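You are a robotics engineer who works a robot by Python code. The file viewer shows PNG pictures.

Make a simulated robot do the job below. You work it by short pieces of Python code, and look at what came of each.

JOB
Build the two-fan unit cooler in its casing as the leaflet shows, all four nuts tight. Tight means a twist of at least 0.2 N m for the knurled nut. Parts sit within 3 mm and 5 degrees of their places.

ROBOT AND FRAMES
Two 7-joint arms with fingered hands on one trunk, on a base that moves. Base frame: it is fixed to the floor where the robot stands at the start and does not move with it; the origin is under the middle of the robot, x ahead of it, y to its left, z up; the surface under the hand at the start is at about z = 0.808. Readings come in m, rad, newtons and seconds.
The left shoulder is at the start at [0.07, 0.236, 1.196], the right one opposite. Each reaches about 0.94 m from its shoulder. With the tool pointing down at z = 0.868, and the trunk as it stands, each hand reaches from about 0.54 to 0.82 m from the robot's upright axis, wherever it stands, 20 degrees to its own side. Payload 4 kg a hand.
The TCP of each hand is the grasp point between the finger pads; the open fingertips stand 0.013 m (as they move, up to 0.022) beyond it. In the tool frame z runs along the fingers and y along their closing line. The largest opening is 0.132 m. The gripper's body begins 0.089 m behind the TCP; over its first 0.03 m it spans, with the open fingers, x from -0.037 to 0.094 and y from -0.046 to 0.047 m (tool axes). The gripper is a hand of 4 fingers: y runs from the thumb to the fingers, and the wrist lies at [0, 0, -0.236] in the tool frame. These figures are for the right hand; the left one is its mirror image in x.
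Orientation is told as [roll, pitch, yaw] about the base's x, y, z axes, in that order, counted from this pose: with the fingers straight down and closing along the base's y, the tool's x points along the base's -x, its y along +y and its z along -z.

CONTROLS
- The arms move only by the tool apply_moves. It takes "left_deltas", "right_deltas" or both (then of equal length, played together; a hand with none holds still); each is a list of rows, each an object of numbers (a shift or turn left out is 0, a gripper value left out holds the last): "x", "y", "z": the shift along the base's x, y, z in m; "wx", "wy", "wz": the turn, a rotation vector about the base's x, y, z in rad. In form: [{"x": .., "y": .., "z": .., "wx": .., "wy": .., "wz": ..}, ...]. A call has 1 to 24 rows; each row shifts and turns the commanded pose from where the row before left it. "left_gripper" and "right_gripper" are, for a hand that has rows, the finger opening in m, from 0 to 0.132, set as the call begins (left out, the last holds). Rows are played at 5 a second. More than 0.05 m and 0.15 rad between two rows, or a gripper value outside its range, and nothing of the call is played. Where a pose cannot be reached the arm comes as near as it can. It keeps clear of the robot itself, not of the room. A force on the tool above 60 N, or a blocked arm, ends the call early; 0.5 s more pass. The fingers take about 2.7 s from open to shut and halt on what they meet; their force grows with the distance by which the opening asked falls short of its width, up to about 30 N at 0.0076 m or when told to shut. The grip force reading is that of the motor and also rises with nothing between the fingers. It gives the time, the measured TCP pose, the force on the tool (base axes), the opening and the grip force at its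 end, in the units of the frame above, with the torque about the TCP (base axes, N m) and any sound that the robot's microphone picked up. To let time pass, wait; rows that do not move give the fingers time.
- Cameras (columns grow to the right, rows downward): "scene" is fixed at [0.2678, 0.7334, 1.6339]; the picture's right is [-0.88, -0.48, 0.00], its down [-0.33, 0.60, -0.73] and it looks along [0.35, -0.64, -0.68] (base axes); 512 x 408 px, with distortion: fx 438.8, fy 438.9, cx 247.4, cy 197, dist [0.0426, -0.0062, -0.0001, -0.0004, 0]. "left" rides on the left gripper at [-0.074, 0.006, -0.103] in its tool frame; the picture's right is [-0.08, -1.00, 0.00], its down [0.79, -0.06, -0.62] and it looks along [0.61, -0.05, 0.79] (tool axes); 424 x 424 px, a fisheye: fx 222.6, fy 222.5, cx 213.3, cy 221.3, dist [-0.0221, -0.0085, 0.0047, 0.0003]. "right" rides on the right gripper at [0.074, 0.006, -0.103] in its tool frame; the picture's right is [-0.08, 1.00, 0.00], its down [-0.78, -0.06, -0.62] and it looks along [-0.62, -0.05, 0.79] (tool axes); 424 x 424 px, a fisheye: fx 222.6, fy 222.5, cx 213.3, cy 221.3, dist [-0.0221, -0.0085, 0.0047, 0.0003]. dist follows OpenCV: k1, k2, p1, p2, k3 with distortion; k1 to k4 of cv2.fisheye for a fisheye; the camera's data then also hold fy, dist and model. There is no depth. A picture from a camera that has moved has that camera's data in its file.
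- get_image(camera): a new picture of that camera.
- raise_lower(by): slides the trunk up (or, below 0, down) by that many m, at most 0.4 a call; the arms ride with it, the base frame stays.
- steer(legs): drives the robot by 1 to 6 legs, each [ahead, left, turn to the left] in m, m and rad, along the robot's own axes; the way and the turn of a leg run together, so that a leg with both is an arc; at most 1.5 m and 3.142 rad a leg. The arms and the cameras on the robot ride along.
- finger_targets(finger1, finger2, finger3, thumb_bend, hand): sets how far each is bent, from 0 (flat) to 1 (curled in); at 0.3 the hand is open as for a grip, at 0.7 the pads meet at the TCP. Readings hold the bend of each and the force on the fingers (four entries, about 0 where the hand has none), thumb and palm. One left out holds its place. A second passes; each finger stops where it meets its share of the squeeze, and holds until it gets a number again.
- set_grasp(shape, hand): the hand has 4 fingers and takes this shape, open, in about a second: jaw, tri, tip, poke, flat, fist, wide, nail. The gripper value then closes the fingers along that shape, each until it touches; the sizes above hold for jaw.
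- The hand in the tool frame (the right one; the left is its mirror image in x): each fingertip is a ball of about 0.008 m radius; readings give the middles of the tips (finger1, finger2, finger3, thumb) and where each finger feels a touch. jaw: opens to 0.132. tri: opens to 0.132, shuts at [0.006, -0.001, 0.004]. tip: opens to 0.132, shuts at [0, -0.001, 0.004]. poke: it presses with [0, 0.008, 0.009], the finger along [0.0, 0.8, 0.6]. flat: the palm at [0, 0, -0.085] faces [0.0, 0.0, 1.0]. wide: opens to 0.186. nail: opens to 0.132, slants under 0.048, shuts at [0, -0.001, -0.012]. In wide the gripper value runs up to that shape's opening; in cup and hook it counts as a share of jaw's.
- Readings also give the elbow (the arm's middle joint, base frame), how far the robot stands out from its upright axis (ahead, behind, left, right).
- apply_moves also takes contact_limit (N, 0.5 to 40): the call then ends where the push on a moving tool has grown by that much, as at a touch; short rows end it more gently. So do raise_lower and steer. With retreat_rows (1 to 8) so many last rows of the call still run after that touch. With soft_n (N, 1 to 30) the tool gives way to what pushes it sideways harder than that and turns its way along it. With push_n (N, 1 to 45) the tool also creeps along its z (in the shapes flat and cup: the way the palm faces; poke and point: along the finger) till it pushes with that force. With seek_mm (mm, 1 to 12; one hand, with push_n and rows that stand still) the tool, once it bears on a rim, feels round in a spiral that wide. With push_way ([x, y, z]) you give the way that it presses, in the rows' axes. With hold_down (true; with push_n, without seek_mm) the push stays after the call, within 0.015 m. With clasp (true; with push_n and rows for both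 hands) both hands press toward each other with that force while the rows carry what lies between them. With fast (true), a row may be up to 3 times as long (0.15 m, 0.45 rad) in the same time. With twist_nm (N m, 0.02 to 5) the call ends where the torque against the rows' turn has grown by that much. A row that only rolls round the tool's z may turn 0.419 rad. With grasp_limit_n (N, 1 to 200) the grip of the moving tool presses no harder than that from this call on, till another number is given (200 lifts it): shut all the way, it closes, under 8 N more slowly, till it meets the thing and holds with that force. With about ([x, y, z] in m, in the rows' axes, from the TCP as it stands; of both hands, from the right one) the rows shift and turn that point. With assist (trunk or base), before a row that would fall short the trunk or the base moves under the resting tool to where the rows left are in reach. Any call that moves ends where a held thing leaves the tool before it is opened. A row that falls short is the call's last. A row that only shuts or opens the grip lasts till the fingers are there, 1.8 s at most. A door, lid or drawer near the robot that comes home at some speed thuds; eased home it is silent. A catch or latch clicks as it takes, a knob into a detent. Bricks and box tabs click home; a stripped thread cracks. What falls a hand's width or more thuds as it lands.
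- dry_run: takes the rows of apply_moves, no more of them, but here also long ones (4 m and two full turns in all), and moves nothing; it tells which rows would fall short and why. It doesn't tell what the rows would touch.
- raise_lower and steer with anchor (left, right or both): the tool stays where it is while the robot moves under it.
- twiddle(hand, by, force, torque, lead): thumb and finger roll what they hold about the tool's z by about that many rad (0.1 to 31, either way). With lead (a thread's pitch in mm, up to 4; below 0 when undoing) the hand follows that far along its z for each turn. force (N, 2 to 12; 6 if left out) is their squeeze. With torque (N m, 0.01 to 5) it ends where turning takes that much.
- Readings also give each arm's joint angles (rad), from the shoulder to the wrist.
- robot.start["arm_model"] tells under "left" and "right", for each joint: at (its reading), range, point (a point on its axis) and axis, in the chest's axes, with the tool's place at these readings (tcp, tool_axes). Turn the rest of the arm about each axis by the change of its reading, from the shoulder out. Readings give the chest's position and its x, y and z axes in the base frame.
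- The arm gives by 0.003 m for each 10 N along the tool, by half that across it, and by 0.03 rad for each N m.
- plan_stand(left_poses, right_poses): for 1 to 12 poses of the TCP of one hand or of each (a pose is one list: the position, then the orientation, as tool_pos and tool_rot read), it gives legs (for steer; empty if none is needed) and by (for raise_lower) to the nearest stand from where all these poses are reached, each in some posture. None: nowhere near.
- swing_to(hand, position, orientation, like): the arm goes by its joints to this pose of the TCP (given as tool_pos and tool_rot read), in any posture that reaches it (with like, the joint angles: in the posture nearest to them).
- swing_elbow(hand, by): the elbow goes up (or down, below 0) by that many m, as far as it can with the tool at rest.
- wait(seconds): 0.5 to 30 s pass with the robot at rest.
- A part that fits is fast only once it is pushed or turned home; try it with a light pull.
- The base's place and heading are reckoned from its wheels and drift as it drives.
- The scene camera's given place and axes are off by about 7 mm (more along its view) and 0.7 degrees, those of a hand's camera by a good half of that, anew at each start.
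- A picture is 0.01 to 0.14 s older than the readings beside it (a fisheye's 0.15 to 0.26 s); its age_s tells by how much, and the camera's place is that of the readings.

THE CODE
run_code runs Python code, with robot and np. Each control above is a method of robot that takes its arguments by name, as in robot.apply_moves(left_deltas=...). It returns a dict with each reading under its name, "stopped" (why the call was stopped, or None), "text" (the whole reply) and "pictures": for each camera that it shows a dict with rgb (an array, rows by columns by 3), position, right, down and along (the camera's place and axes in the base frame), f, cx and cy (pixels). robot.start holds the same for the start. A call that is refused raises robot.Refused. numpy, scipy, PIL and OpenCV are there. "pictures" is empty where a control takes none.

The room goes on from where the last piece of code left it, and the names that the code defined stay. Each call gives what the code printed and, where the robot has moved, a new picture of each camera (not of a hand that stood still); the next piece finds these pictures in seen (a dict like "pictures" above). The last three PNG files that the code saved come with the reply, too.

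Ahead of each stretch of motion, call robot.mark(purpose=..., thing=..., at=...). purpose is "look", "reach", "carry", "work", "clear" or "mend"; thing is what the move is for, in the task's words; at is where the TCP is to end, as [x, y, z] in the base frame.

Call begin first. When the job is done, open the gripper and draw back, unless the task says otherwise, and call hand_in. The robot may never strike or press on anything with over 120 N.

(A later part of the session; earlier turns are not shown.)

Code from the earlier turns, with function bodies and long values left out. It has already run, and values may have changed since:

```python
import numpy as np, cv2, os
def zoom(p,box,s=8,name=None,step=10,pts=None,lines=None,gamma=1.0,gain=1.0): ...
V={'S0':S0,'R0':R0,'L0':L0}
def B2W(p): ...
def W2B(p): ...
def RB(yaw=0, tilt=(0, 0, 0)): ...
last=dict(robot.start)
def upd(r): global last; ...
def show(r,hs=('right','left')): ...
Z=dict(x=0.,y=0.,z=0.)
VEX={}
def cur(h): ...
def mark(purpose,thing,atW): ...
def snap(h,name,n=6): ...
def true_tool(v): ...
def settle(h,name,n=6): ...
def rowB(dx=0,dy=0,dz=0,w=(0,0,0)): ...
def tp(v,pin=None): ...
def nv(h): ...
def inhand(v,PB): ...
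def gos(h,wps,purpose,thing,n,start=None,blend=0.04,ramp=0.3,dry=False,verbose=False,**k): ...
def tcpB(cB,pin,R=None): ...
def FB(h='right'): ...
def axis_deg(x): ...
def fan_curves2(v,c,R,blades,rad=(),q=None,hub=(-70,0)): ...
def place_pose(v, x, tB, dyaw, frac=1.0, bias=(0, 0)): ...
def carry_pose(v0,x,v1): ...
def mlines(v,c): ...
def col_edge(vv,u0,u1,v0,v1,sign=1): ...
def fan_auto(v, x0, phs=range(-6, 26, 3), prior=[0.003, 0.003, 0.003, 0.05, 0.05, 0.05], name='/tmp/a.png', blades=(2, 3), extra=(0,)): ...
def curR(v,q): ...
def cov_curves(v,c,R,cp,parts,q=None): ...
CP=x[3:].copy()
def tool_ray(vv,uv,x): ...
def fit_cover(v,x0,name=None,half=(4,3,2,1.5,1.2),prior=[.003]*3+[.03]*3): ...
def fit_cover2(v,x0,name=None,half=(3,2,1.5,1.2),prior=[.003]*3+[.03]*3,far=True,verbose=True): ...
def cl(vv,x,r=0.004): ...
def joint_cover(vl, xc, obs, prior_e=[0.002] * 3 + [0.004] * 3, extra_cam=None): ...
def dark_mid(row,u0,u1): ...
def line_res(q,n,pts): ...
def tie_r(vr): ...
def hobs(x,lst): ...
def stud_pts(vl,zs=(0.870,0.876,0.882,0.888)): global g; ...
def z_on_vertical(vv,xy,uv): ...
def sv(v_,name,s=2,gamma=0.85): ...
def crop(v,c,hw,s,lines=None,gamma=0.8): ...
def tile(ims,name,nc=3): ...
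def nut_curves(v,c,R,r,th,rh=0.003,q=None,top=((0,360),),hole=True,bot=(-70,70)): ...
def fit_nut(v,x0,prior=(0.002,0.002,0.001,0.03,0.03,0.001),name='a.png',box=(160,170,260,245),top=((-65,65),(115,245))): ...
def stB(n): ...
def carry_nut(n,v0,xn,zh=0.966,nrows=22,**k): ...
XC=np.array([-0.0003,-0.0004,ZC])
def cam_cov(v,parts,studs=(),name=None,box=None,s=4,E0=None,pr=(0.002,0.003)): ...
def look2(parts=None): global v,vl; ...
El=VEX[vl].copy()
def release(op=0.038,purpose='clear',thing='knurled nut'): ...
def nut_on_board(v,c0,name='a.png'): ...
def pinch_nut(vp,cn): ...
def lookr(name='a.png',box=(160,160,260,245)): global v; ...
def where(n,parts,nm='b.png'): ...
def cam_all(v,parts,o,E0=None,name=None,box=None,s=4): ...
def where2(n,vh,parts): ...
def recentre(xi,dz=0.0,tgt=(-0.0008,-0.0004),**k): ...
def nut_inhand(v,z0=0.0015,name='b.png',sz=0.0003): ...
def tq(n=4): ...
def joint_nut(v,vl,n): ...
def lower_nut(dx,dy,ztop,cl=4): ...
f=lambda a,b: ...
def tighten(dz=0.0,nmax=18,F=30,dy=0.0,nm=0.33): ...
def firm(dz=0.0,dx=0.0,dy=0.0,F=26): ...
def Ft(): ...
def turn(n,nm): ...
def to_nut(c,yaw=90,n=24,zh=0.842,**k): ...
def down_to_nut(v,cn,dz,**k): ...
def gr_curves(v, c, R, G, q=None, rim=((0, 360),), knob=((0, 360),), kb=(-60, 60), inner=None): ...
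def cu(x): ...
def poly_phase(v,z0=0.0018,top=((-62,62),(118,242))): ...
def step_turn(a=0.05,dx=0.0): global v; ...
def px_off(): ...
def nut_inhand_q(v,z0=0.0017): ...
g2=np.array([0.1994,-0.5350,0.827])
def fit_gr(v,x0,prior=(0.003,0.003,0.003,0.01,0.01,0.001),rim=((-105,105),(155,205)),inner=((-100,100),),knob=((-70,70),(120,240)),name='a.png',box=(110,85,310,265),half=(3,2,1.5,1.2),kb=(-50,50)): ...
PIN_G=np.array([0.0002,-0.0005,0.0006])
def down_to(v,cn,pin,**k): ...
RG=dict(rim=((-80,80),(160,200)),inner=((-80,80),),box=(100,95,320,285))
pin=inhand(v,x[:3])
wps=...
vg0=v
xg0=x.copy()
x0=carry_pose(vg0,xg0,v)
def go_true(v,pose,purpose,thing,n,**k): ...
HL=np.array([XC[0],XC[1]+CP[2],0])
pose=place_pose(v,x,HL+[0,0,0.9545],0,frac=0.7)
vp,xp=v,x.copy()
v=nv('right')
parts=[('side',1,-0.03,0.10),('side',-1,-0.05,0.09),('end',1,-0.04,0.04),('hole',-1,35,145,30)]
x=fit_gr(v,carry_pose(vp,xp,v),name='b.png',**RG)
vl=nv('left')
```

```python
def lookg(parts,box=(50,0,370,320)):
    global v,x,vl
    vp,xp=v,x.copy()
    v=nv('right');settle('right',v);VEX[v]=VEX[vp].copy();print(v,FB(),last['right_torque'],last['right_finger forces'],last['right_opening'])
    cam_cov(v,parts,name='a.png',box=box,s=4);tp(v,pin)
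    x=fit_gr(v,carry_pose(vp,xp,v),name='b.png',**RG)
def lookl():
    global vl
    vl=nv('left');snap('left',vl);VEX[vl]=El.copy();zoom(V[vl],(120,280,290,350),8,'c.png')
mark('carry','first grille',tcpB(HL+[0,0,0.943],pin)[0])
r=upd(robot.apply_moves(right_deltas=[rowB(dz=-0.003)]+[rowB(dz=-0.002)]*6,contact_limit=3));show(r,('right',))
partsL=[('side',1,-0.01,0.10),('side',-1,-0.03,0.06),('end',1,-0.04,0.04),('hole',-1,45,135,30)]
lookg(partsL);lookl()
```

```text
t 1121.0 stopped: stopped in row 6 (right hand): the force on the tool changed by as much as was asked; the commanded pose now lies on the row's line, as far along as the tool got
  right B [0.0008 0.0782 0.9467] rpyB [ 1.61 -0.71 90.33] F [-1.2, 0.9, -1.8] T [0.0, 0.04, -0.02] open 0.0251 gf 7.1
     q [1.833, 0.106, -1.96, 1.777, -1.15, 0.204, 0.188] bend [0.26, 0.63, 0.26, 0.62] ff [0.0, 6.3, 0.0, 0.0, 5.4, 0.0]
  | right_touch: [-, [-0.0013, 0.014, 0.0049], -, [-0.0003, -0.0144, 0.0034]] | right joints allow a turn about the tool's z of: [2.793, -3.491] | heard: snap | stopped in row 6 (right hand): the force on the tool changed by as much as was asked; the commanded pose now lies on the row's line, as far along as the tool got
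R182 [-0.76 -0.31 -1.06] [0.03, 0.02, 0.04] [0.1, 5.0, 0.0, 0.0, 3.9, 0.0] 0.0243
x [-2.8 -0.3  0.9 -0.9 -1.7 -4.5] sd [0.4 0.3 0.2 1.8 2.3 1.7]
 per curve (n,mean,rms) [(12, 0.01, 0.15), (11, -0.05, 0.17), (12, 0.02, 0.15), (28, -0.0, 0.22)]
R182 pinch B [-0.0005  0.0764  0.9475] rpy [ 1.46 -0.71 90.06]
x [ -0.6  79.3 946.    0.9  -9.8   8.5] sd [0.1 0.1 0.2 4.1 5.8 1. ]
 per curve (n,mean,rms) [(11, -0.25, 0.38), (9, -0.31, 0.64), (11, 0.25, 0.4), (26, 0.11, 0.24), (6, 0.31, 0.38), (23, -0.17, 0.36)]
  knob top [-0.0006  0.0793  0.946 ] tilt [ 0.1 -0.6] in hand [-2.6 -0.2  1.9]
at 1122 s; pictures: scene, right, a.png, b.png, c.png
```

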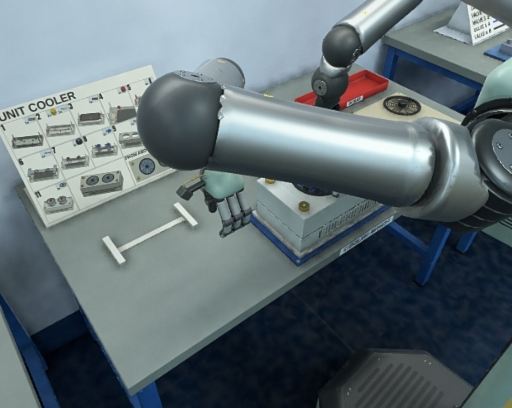

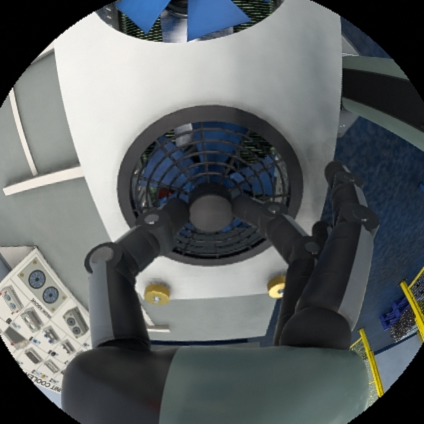

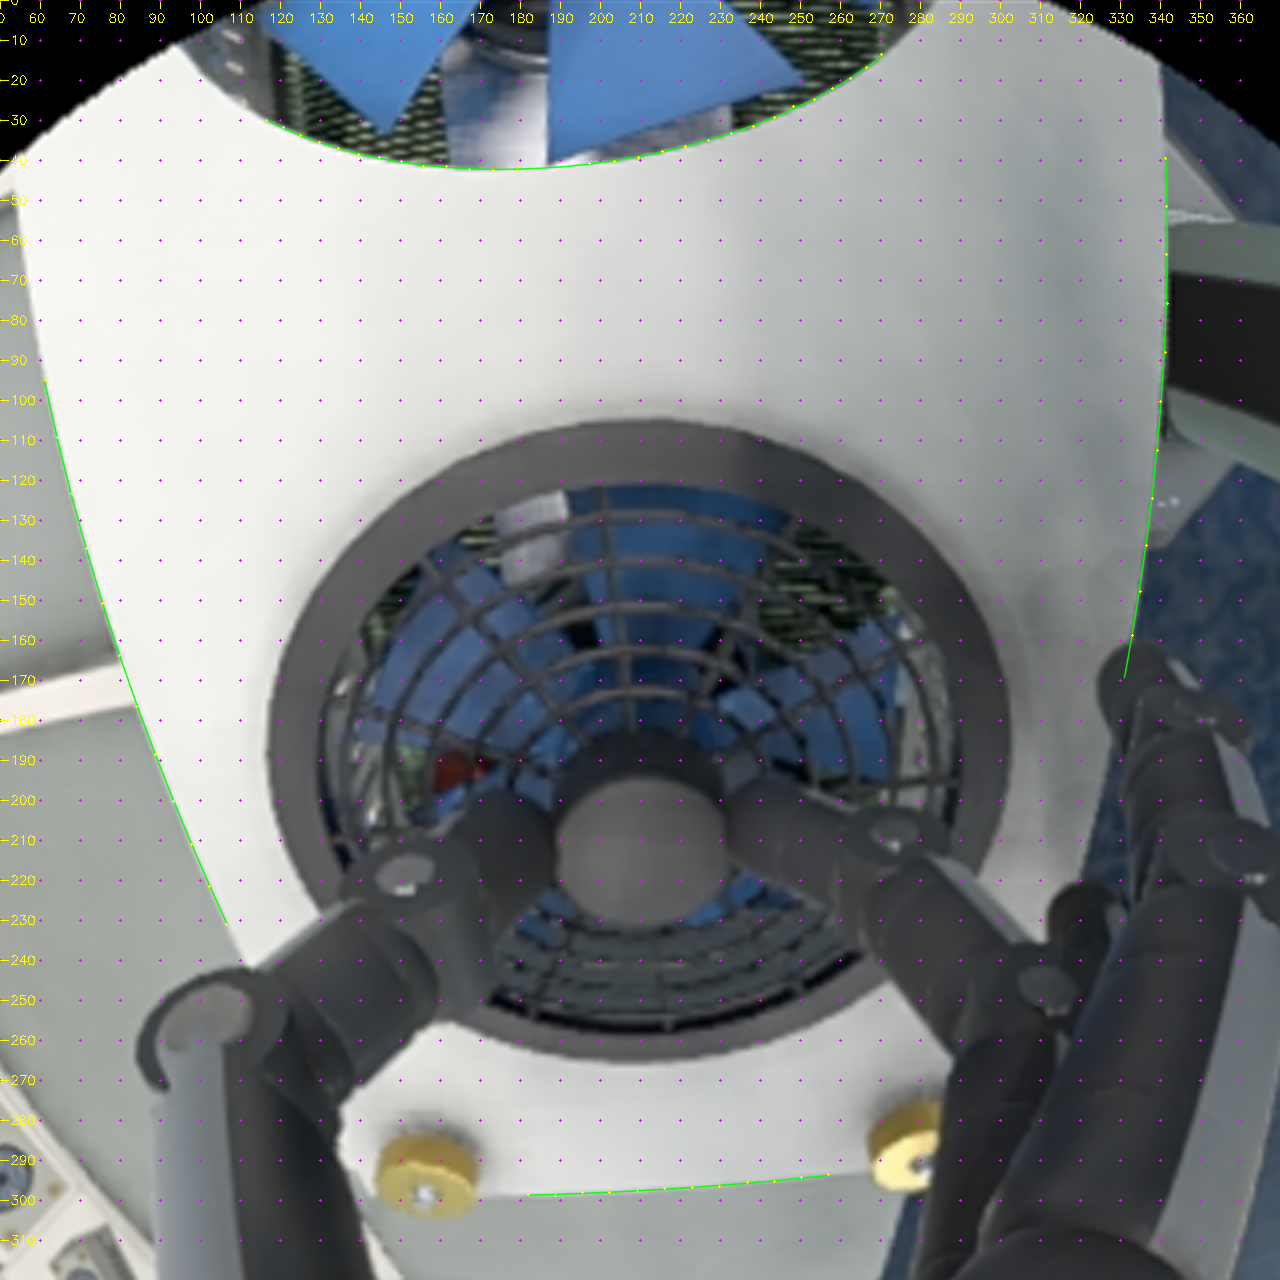

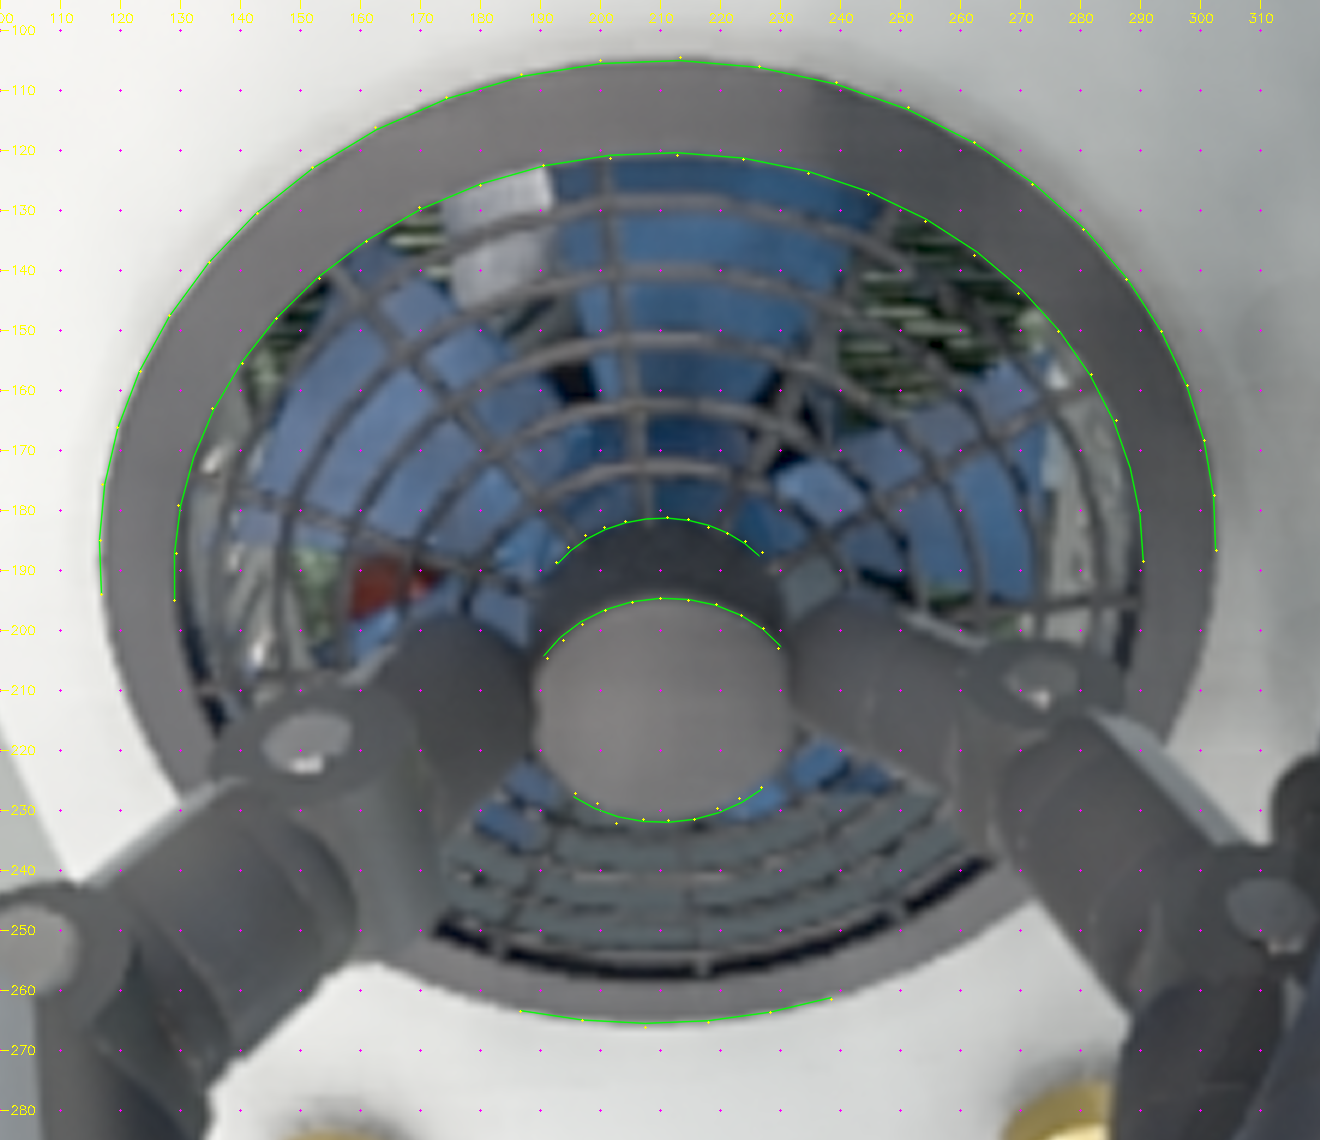

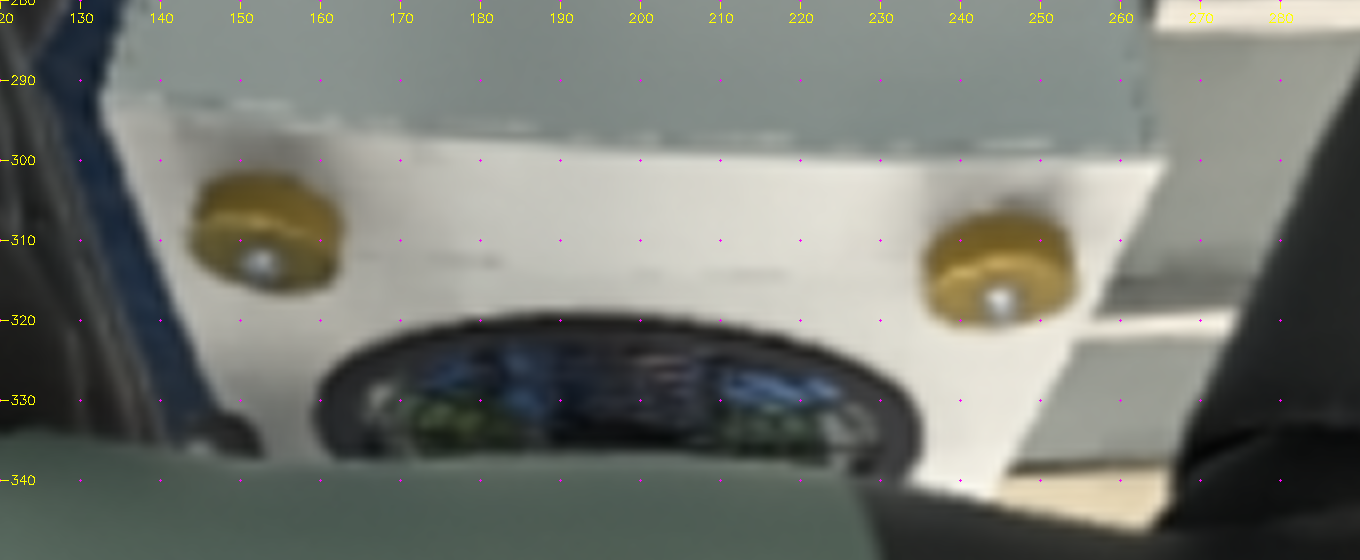

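```python
mark('work','first grille (light pull)',cur('right')[0]+[0,0,0.0015])
r=upd(robot.apply_moves(right_deltas=[rowB(dz=0.0008),rowB(dz=0.0007),Z,Z,Z]));show(r,('right',));print(FB())
vp,xp=v,x.copy();v=nv('right');snap('right',v);VEX[v]=VEX[vp].copy()
cam_cov(v,partsL);tp(v,pin);x=fit_gr(v,xp,name='b.png',**RG);lookl()
```

```text
t 1123.0 stopped: None
  right B [0.0016 0.0779 0.9482] rpyB [ 1.62 -0.69 90.26] F [-1.1, 0.7, -4.3] T [0.03, 0.03, 0.02] open 0.0238 gf 11.8
     q [1.833, 0.108, -1.958, 1.778, -1.15, 0.204, 0.188] bend [0.27, 0.63, 0.26, 0.63] ff [0.0, 9.8, 0.0, 0.0, 8.7, 0.1]
  | left_mean force: [0.23, 0.18, 0.11] | right_mean force: [-1.52, 1.29, -3.7] | right_touch: [-, [-0.0006, 0.0143, 0.0053], -, [-0.0009, -0.0136, 0.0039]] | right joints allow a turn about the tool's z of: [2.793, -3.491]
[-1.92  0.55 -3.7 ]
x [-2.8 -0.4  0.3 -0.9 -1.9 -3.6] sd [0.4 0.3 0.2 1.7 2.3 1.7]
 per curve (n,mean,rms) [(12, 0.03, 0.12), (11, -0.03, 0.19), (12, 0.04, 0.21), (28, -0.01, 0.29)]
R183 pinch B [0.0002 0.0761 0.9481] rpy [ 1.5  -0.69 90.05]
x [ -0.6  79.3 946.1   2.6  -9.1   8.5] sd [0.1 0.1 0.2 3.8 5.7 1. ]
 per curve (n,mean,rms) [(11, -0.31, 0.39), (9, -0.35, 0.67), (12, 0.41, 0.54), (26, 0.08, 0.24), (6, 0.25, 0.26), (23, -0.15, 0.38)]
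  knob top [-0.0006  0.0793  0.9461] tilt [ 0.1 -0.5] in hand [-2.9  0.3  2.4]
at 1123 s; pictures: scene, b.png, c.png
```

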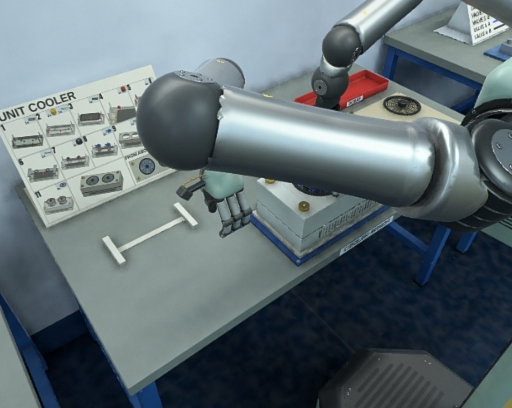

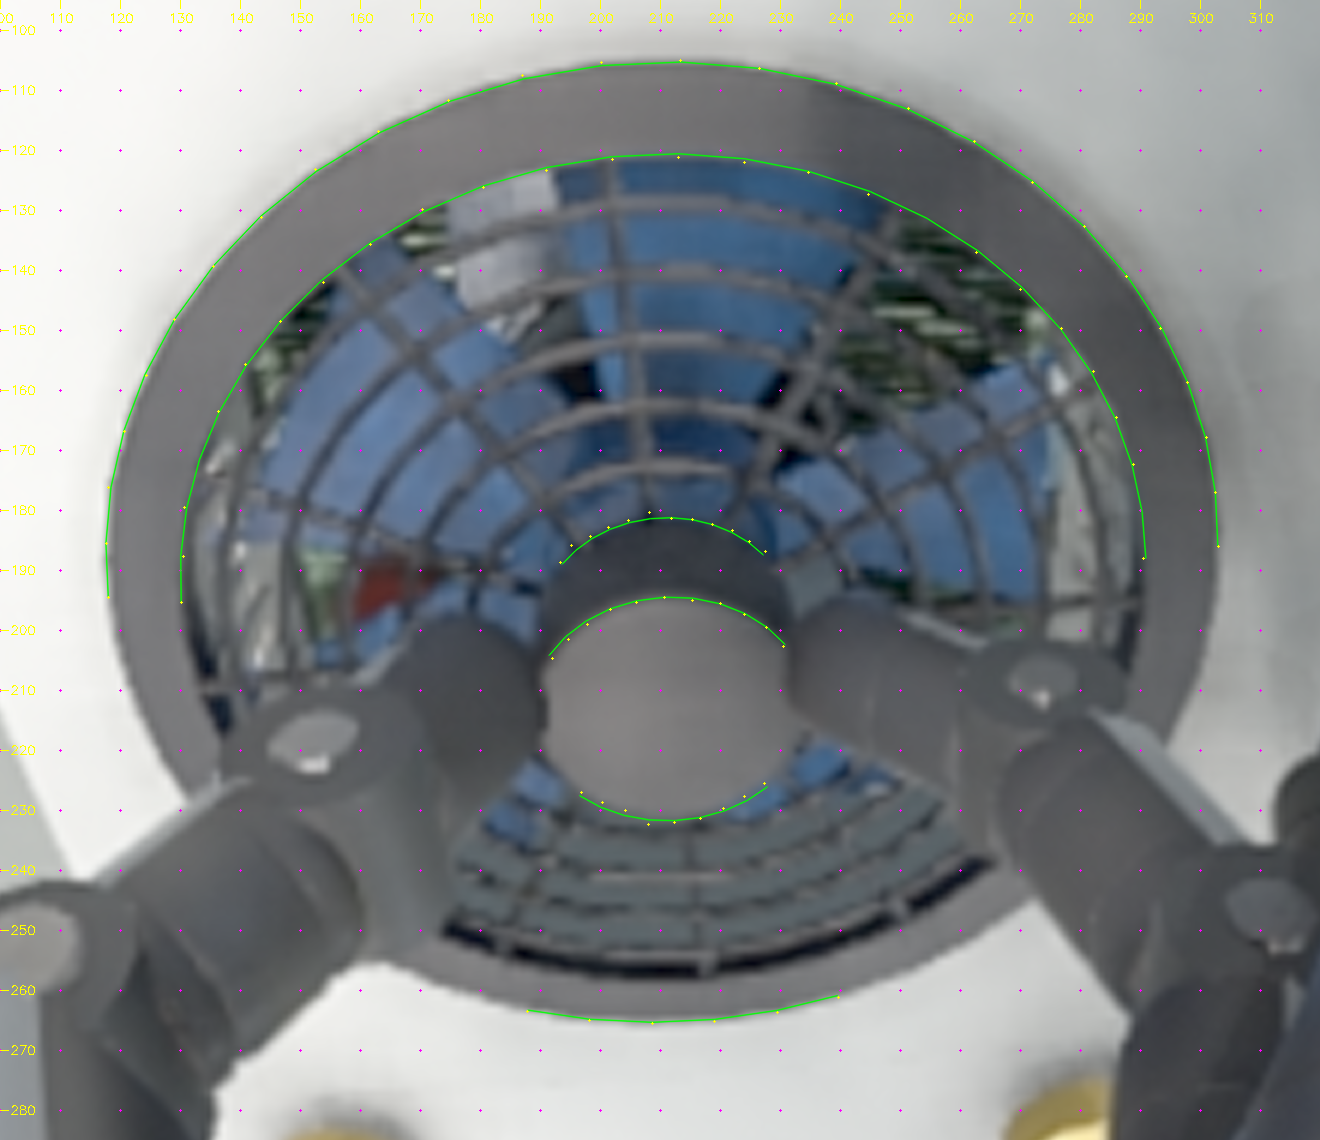

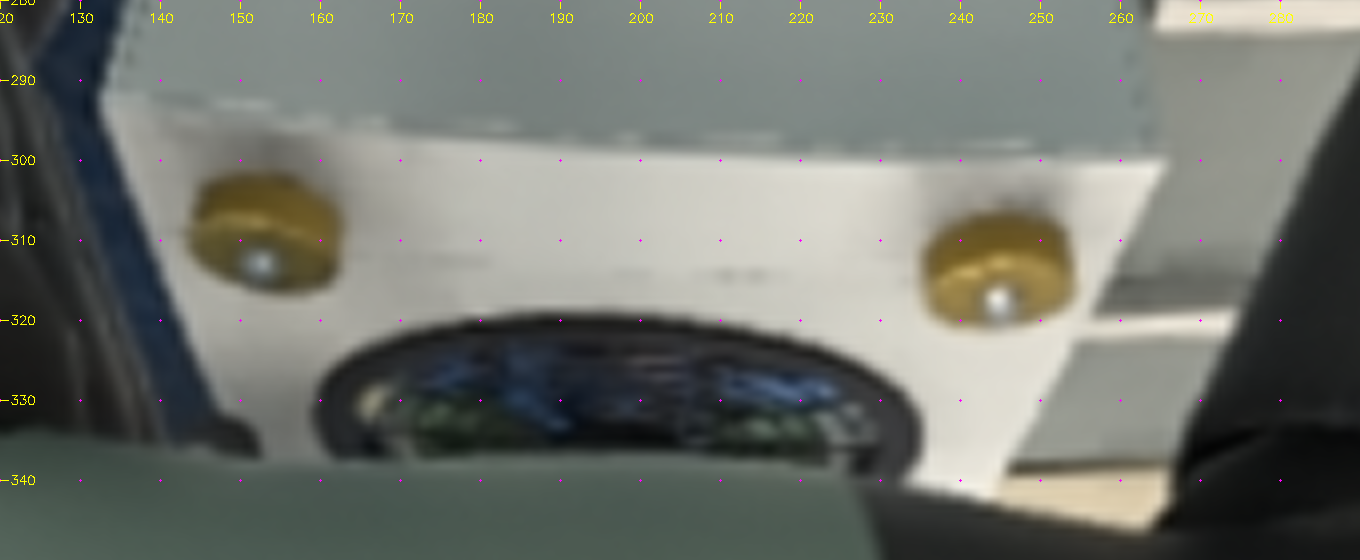

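```python
p,R=cur('right');pb=W2B(p)
wps=[(B2W(pb+[0,0,0.035]),RB(90)),tcpB((0.06,-0.19,0.985),PIN_G),tcpB((0.16,-0.42,0.925),PIN_G),tcpB((0.1994+0.0015,-0.535,0.885),PIN_G),tcpB((0.1994+0.0015,-0.535,0.850),PIN_G)]
rows=gos('right',wps,None,None,24,dry=True,verbose=True,blend=0.025)
```

```text
(24, np.float64(0.0389), np.float64(0.016))
[[ 0.002  0.078  0.952]
 [ 0.002  0.078  0.965]
 [ 0.003  0.07   0.977]
 [ 0.008  0.05   0.983]
 [ 0.015  0.018  0.984]
 [ 0.022 -0.017  0.984]
 [ 0.03  -0.055  0.984]
 [ 0.039 -0.093  0.985]
 [ 0.047 -0.131  0.985]
 [ 0.055 -0.169  0.985]
 [ 0.066 -0.205  0.981]
 [ 0.081 -0.24   0.973]
 [ 0.096 -0.275  0.963]
 [ 0.111 -0.309  0.954]
 [ 0.127 -0.344  0.945]
 [ 0.142 -0.379  0.936]
 [ 0.156 -0.413  0.927]
 [ 0.169 -0.448  0.916]
 [ 0.181 -0.48   0.905]
 [ 0.191 -0.509  0.895]
 [ 0.198 -0.528  0.882]
 [ 0.2   -0.535  0.867]
 [ 0.2   -0.535  0.855]
 [ 0.2   -0.535  0.851]]
every row is in reach
right fingertips at the last pose, as now bent (base frame): [[0.367, -0.704, 0.848], [0.428, -0.707, 0.846], [0.385, -0.662, 0.848], [0.466, -0.724, 0.848]]
at 1123 s; pictures: scene
```

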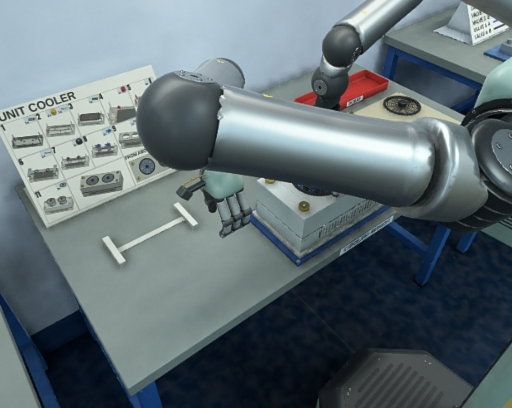

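```python
release(0.042,'clear','first grille')
r=gos('right',wps,'reach','second grille',24,blend=0.025)
v=nv('right');settle('right',v);VEX[v]=VEX['R115'].copy();tp(v,PIN_G)
print(VEX['R179'],VEX['R115'],VEX.get('R178'),VEX.get('R177'))
sv(v,'a.png')
x=fit_gr(v,np.r_[g2,0,0,0],prior=(0.004,0.004,0.002,0.01,0.01,0.001),knob=((0,360),),name='b.png',half=(5,3,2,1.2));lookl()
```

```text
t 1124.8 stopped: None
  right B [0.0026 0.0761 0.9478] rpyB [ 1.48 -0.56 90.15] F [0.1, 0.2, 0.0] T [-0.04, 0.01, 0.0] open 0.0416 gf 0.0
     q [1.836, 0.11, -1.957, 1.78, -1.152, 0.206, 0.19] bend [0.02, 0.57, 0.02, 0.57] ff [0.1, 0.1, 0.0, 0.0, 0.0, 0.0]
  | left_mean force: [0.1, 0.34, -0.01] | right_mean force: [-0.1, 0.33, -0.84] | right joints allow a turn about the tool's z of: [2.793, -3.491]
(24, np.float64(0.0389), np.float64(0.015))
t 1130.7 stopped: None
  right B [ 0.1983 -0.534   0.8516] rpyB [ 0.12 -0.19 89.93] F [-0.3, 0.5, -1.4] T [-0.02, 0.05, -0.03] open 0.0417 gf 0.2
     q [1.51, 0.764, -2.25, 0.571, -1.084, 0.564, -1.499] bend [0.02, 0.57, 0.02, 0.57] ff [0.0, 0.0, 0.0, 0.1, 0.0, 0.0]
  | right joints allow a turn about the tool's z of: [4.712, -1.745]
R184 pinch B [ 0.1968 -0.5341  0.8498] rpy [ 0.11 -0.09 89.85]
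[-0.0019  0.001  -0.0006 -0.0029 -0.0004 -0.0014] [-0.0019  0.001  -0.0006 -0.0029 -0.0004 -0.0014] [-0.0019  0.001  -0.0006 -0.0029 -0.0004 -0.0014] [-0.0019  0.001  -0.0006 -0.0029 -0.0004 -0.0014]
x [ 199.3 -535.1  827.6   -1.    -5.5    0. ] sd [0.1 0.1 0.2 3.8 4.6 1. ]
 per curve (n,mean,rms) [(32, 0.14, 0.57), (12, 0.3, 0.51), (35, 0.04, 0.24), (8, 0.04, 0.15), (27, -0.11, 0.26)]
  knob top [ 0.1993 -0.5351  0.8276] tilt [-0.1 -0.3] in hand [ 1.2 -3.  22.8]
at 1131 s; pictures: scene, right, a.png, b.png, c.png
```

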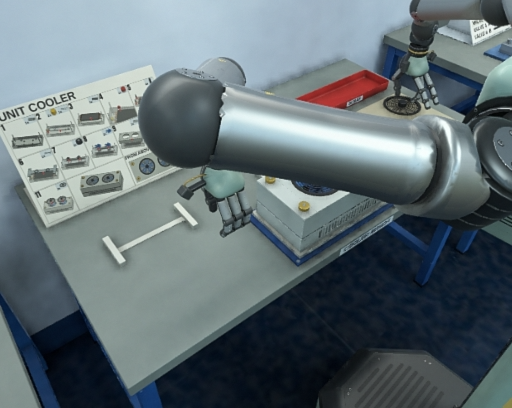

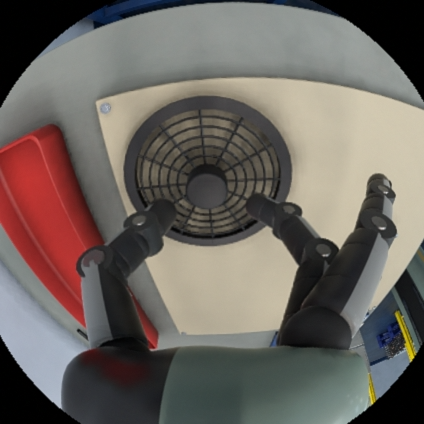

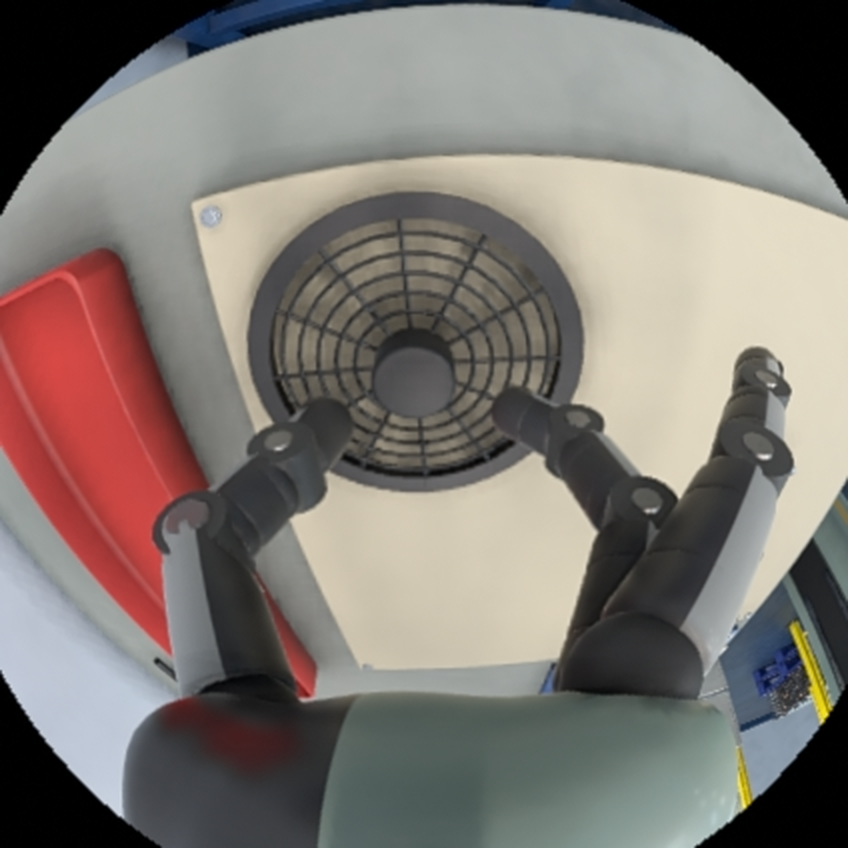

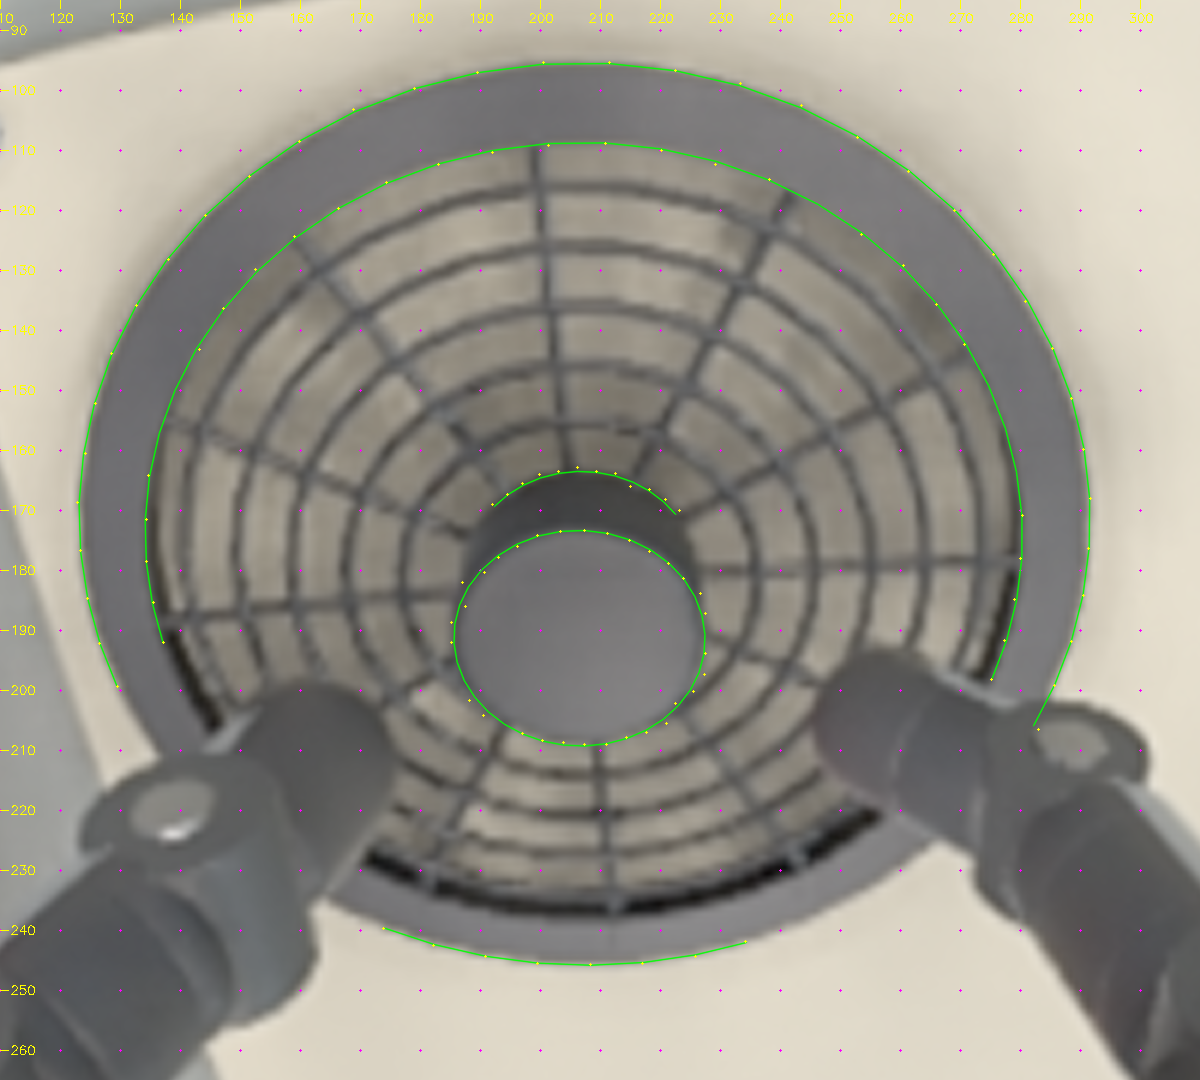

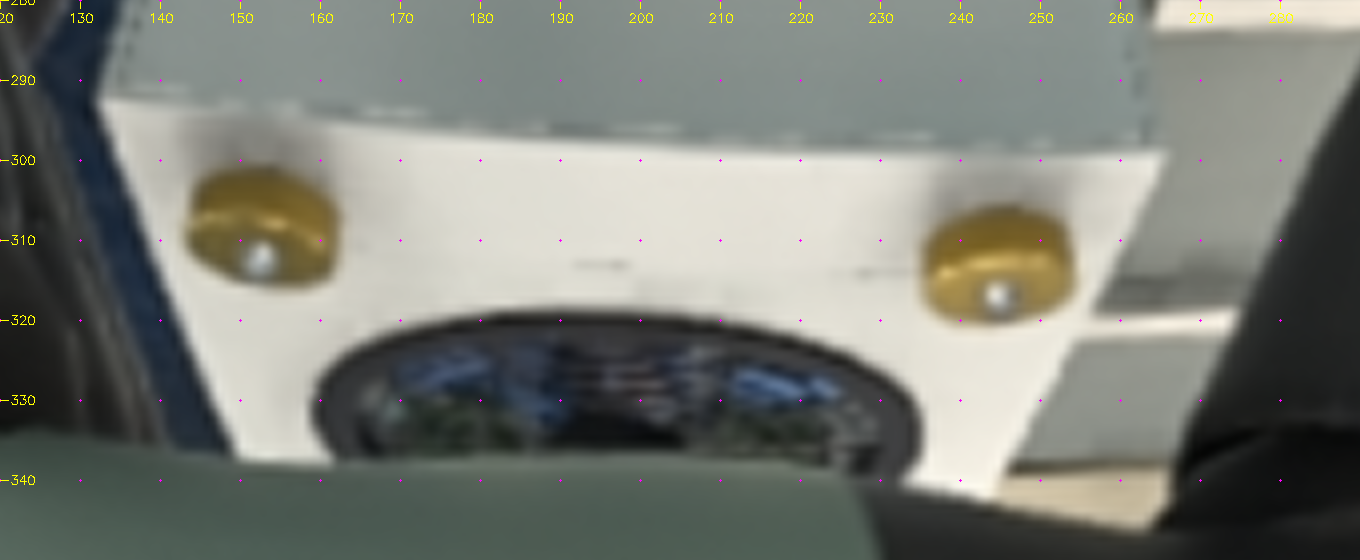

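```python
PIN2=np.array([0.0002,-0.0005,0.0])
down_to(v,x[:3],PIN2,right_gripper=0.037)
vp=v;v=nv('right');settle('right',v);VEX[v]=VEX[vp].copy();print(FB(),last['right_finger forces']);tp(v,PIN2)
x=fit_gr(v,x,name='b.png',**RG)
```

```text
shift [ 0.0025 -0.001  -0.0228]
t 1133.1 stopped: None
  right B [ 0.2032 -0.5348  0.8297] rpyB [ 0.1  -0.3  89.85] F [0.3, 0.2, 1.7] T [-0.03, -0.03, 0.0] open 0.0377 gf 0.1
     q [1.429, 0.698, -2.302, 0.45, -1.019, 0.66, -1.478] bend [0.01, 0.59, 0.0, 0.58] ff [0.0, 0.9, 0.0, 0.0, 0.8, 0.1]
  | right_touch: [-, [0.0021, 0.0257, 0.0146], -, [0.0023, -0.0315, 0.0138]] | right joints allow a turn about the tool's z of: [4.538, -1.745]
[ 0.22 -0.01  1.4 ] [0.0, 0.8, 0.1, 0.0, 0.8, 0.1]
R185 pinch B [ 0.2018 -0.5351  0.8289] rpy [ 0.03 -0.14 89.78]
x [ 201.2 -535.9  828.5   -0.2   -8.     0. ] sd [0.1 0.1 0.2 3.6 5.6 1. ]
 per curve (n,mean,rms) [(11, -0.23, 0.39), (8, 0.39, 0.7), (12, 0.43, 0.46), (26, 0.01, 0.2), (6, 0.08, 0.18), (24, -0.09, 0.28)]
  knob top [ 0.2012 -0.5359  0.8285] tilt [-0.  -0.5] in hand [0.9 0.2 0.4]
at 1134 s; pictures: scene, right, b.png
```

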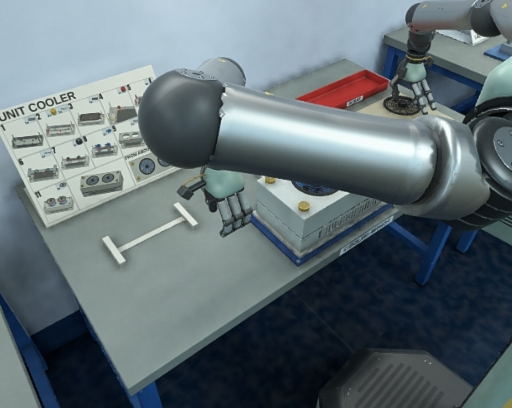

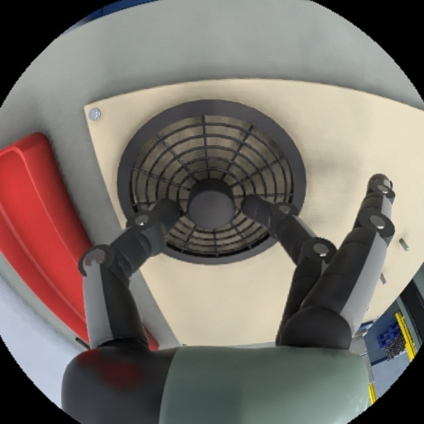

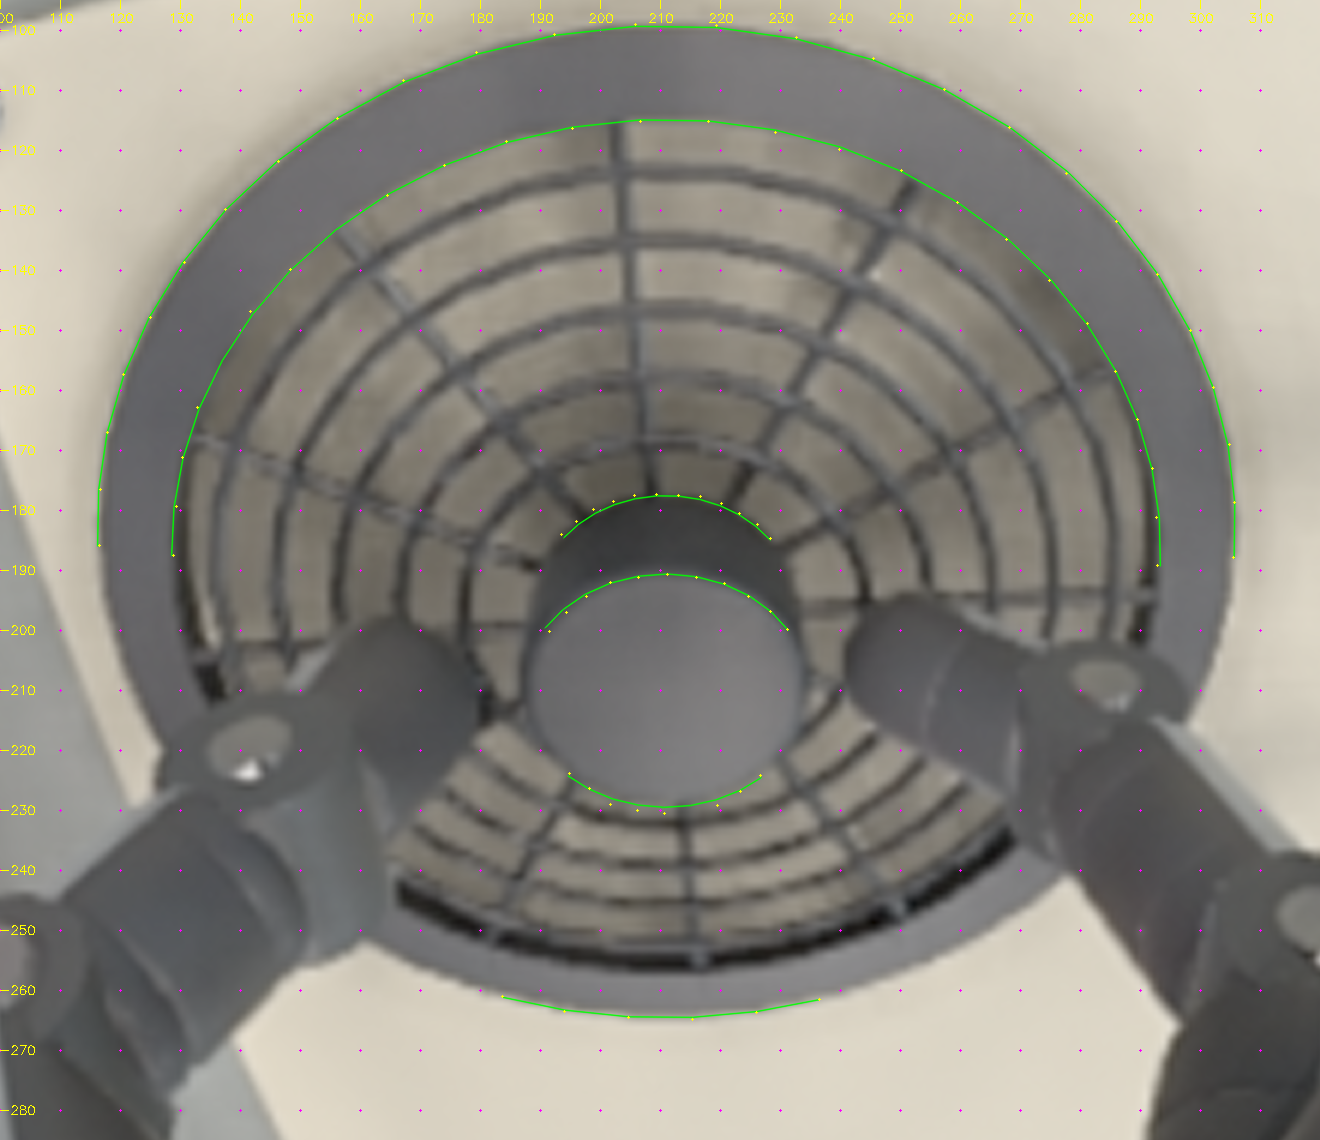

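```python
r=upd(robot.apply_moves(right_deltas=[rowB(dz=0.0003),Z,Z,Z,Z],right_gripper=0.0,grasp_limit_n=9));show(r,('right',))
vp=v;v=nv('right');snap('right',v);VEX[v]=VEX[vp].copy();print(FB(),last['right_finger forces']);tp(v,PIN2)
x=fit_gr(v,x,name='b.png',**RG)
pin=inhand(v,x[:3])
wps=[tcpB((x[0],x[1],0.885),pin),tcpB((0.16,-0.43,0.945),pin),tcpB((0.10,-0.31,0.995),pin),tcpB((0.003,-0.11,0.995),pin),tcpB((0.002,-0.081,0.966),pin)]
rows=gos('right',wps,None,None,22,dry=True,verbose=True,blend=0.03)
```

```text
t 1135.2 stopped: None
  right B [ 0.2037 -0.5346  0.8296] rpyB [ 0.05 -0.31 89.85] F [-0.2, 1.8, 0.6] T [0.0, -0.02, 0.01] open 0.0255 gf 3.9
     q [1.429, 0.698, -2.3, 0.45, -1.019, 0.658, -1.478] bend [0.1, 0.63, 0.1, 0.62] ff [0.0, 7.3, 0.1, 0.1, 8.7, 0.0]
  | left_mean force: [0.17, -0.12, -0.19] | right_mean force: [0.11, 0.08, 1.85] | right_touch: [-, [0.0016, 0.0157, 0.0049], -, [0.0006, -0.0153, 0.0047]] | right joints allow a turn about the tool's z of: [4.538, -1.745]
[0.07 0.12 1.85] [0.0, 7.3, 0.1, 0.1, 8.7, 0.0]
R186 pinch B [ 0.2023 -0.5349  0.8288] rpy [-0.04 -0.16 89.77]
x [ 202.1 -536.   828.4   -2.3   -8.1    0. ] sd [0.1 0.1 0.2 3.7 5.4 1. ]
 per curve (n,mean,rms) [(11, -0.17, 0.35), (9, 0.46, 0.68), (12, 0.52, 0.66), (26, 0.07, 0.27), (6, -0.02, 0.22), (26, -0.15, 0.32)]
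  knob top [ 0.2021 -0.536   0.8284] tilt [-0.1 -0.5] in hand [ 1.2 -0.3  0.4]
(22, np.float64(0.0343), np.float64(0.002))
[[ 0.204 -0.535  0.834]
 [ 0.203 -0.535  0.846]
 [ 0.202 -0.534  0.864]
 [ 0.199 -0.526  0.885]
 [ 0.19  -0.506  0.902]
 [ 0.18  -0.479  0.917]
 [ 0.168 -0.45   0.933]
 [ 0.156 -0.422  0.948]
 [ 0.142 -0.393  0.96 ]
 [ 0.128 -0.365  0.972]
 [ 0.113 -0.336  0.984]
 [ 0.099 -0.307  0.993]
 [ 0.084 -0.276  0.995]
 [ 0.069 -0.245  0.995]
 [ 0.054 -0.214  0.995]
 [ 0.039 -0.183  0.995]
 [ 0.024 -0.154  0.995]
 [ 0.012 -0.127  0.995]
 [ 0.005 -0.106  0.988]
 [ 0.002 -0.091  0.978]
 [ 0.002 -0.083  0.969]
 [ 0.002 -0.08   0.966]]
every row is in reach
right fingertips at the last pose, as now bent (base frame): [[0.357, -0.2, 0.97], [0.433, -0.209, 0.961], [0.374, -0.157, 0.971], [0.471, -0.226, 0.963]]
at 1135 s; pictures: scene, right, b.png
```

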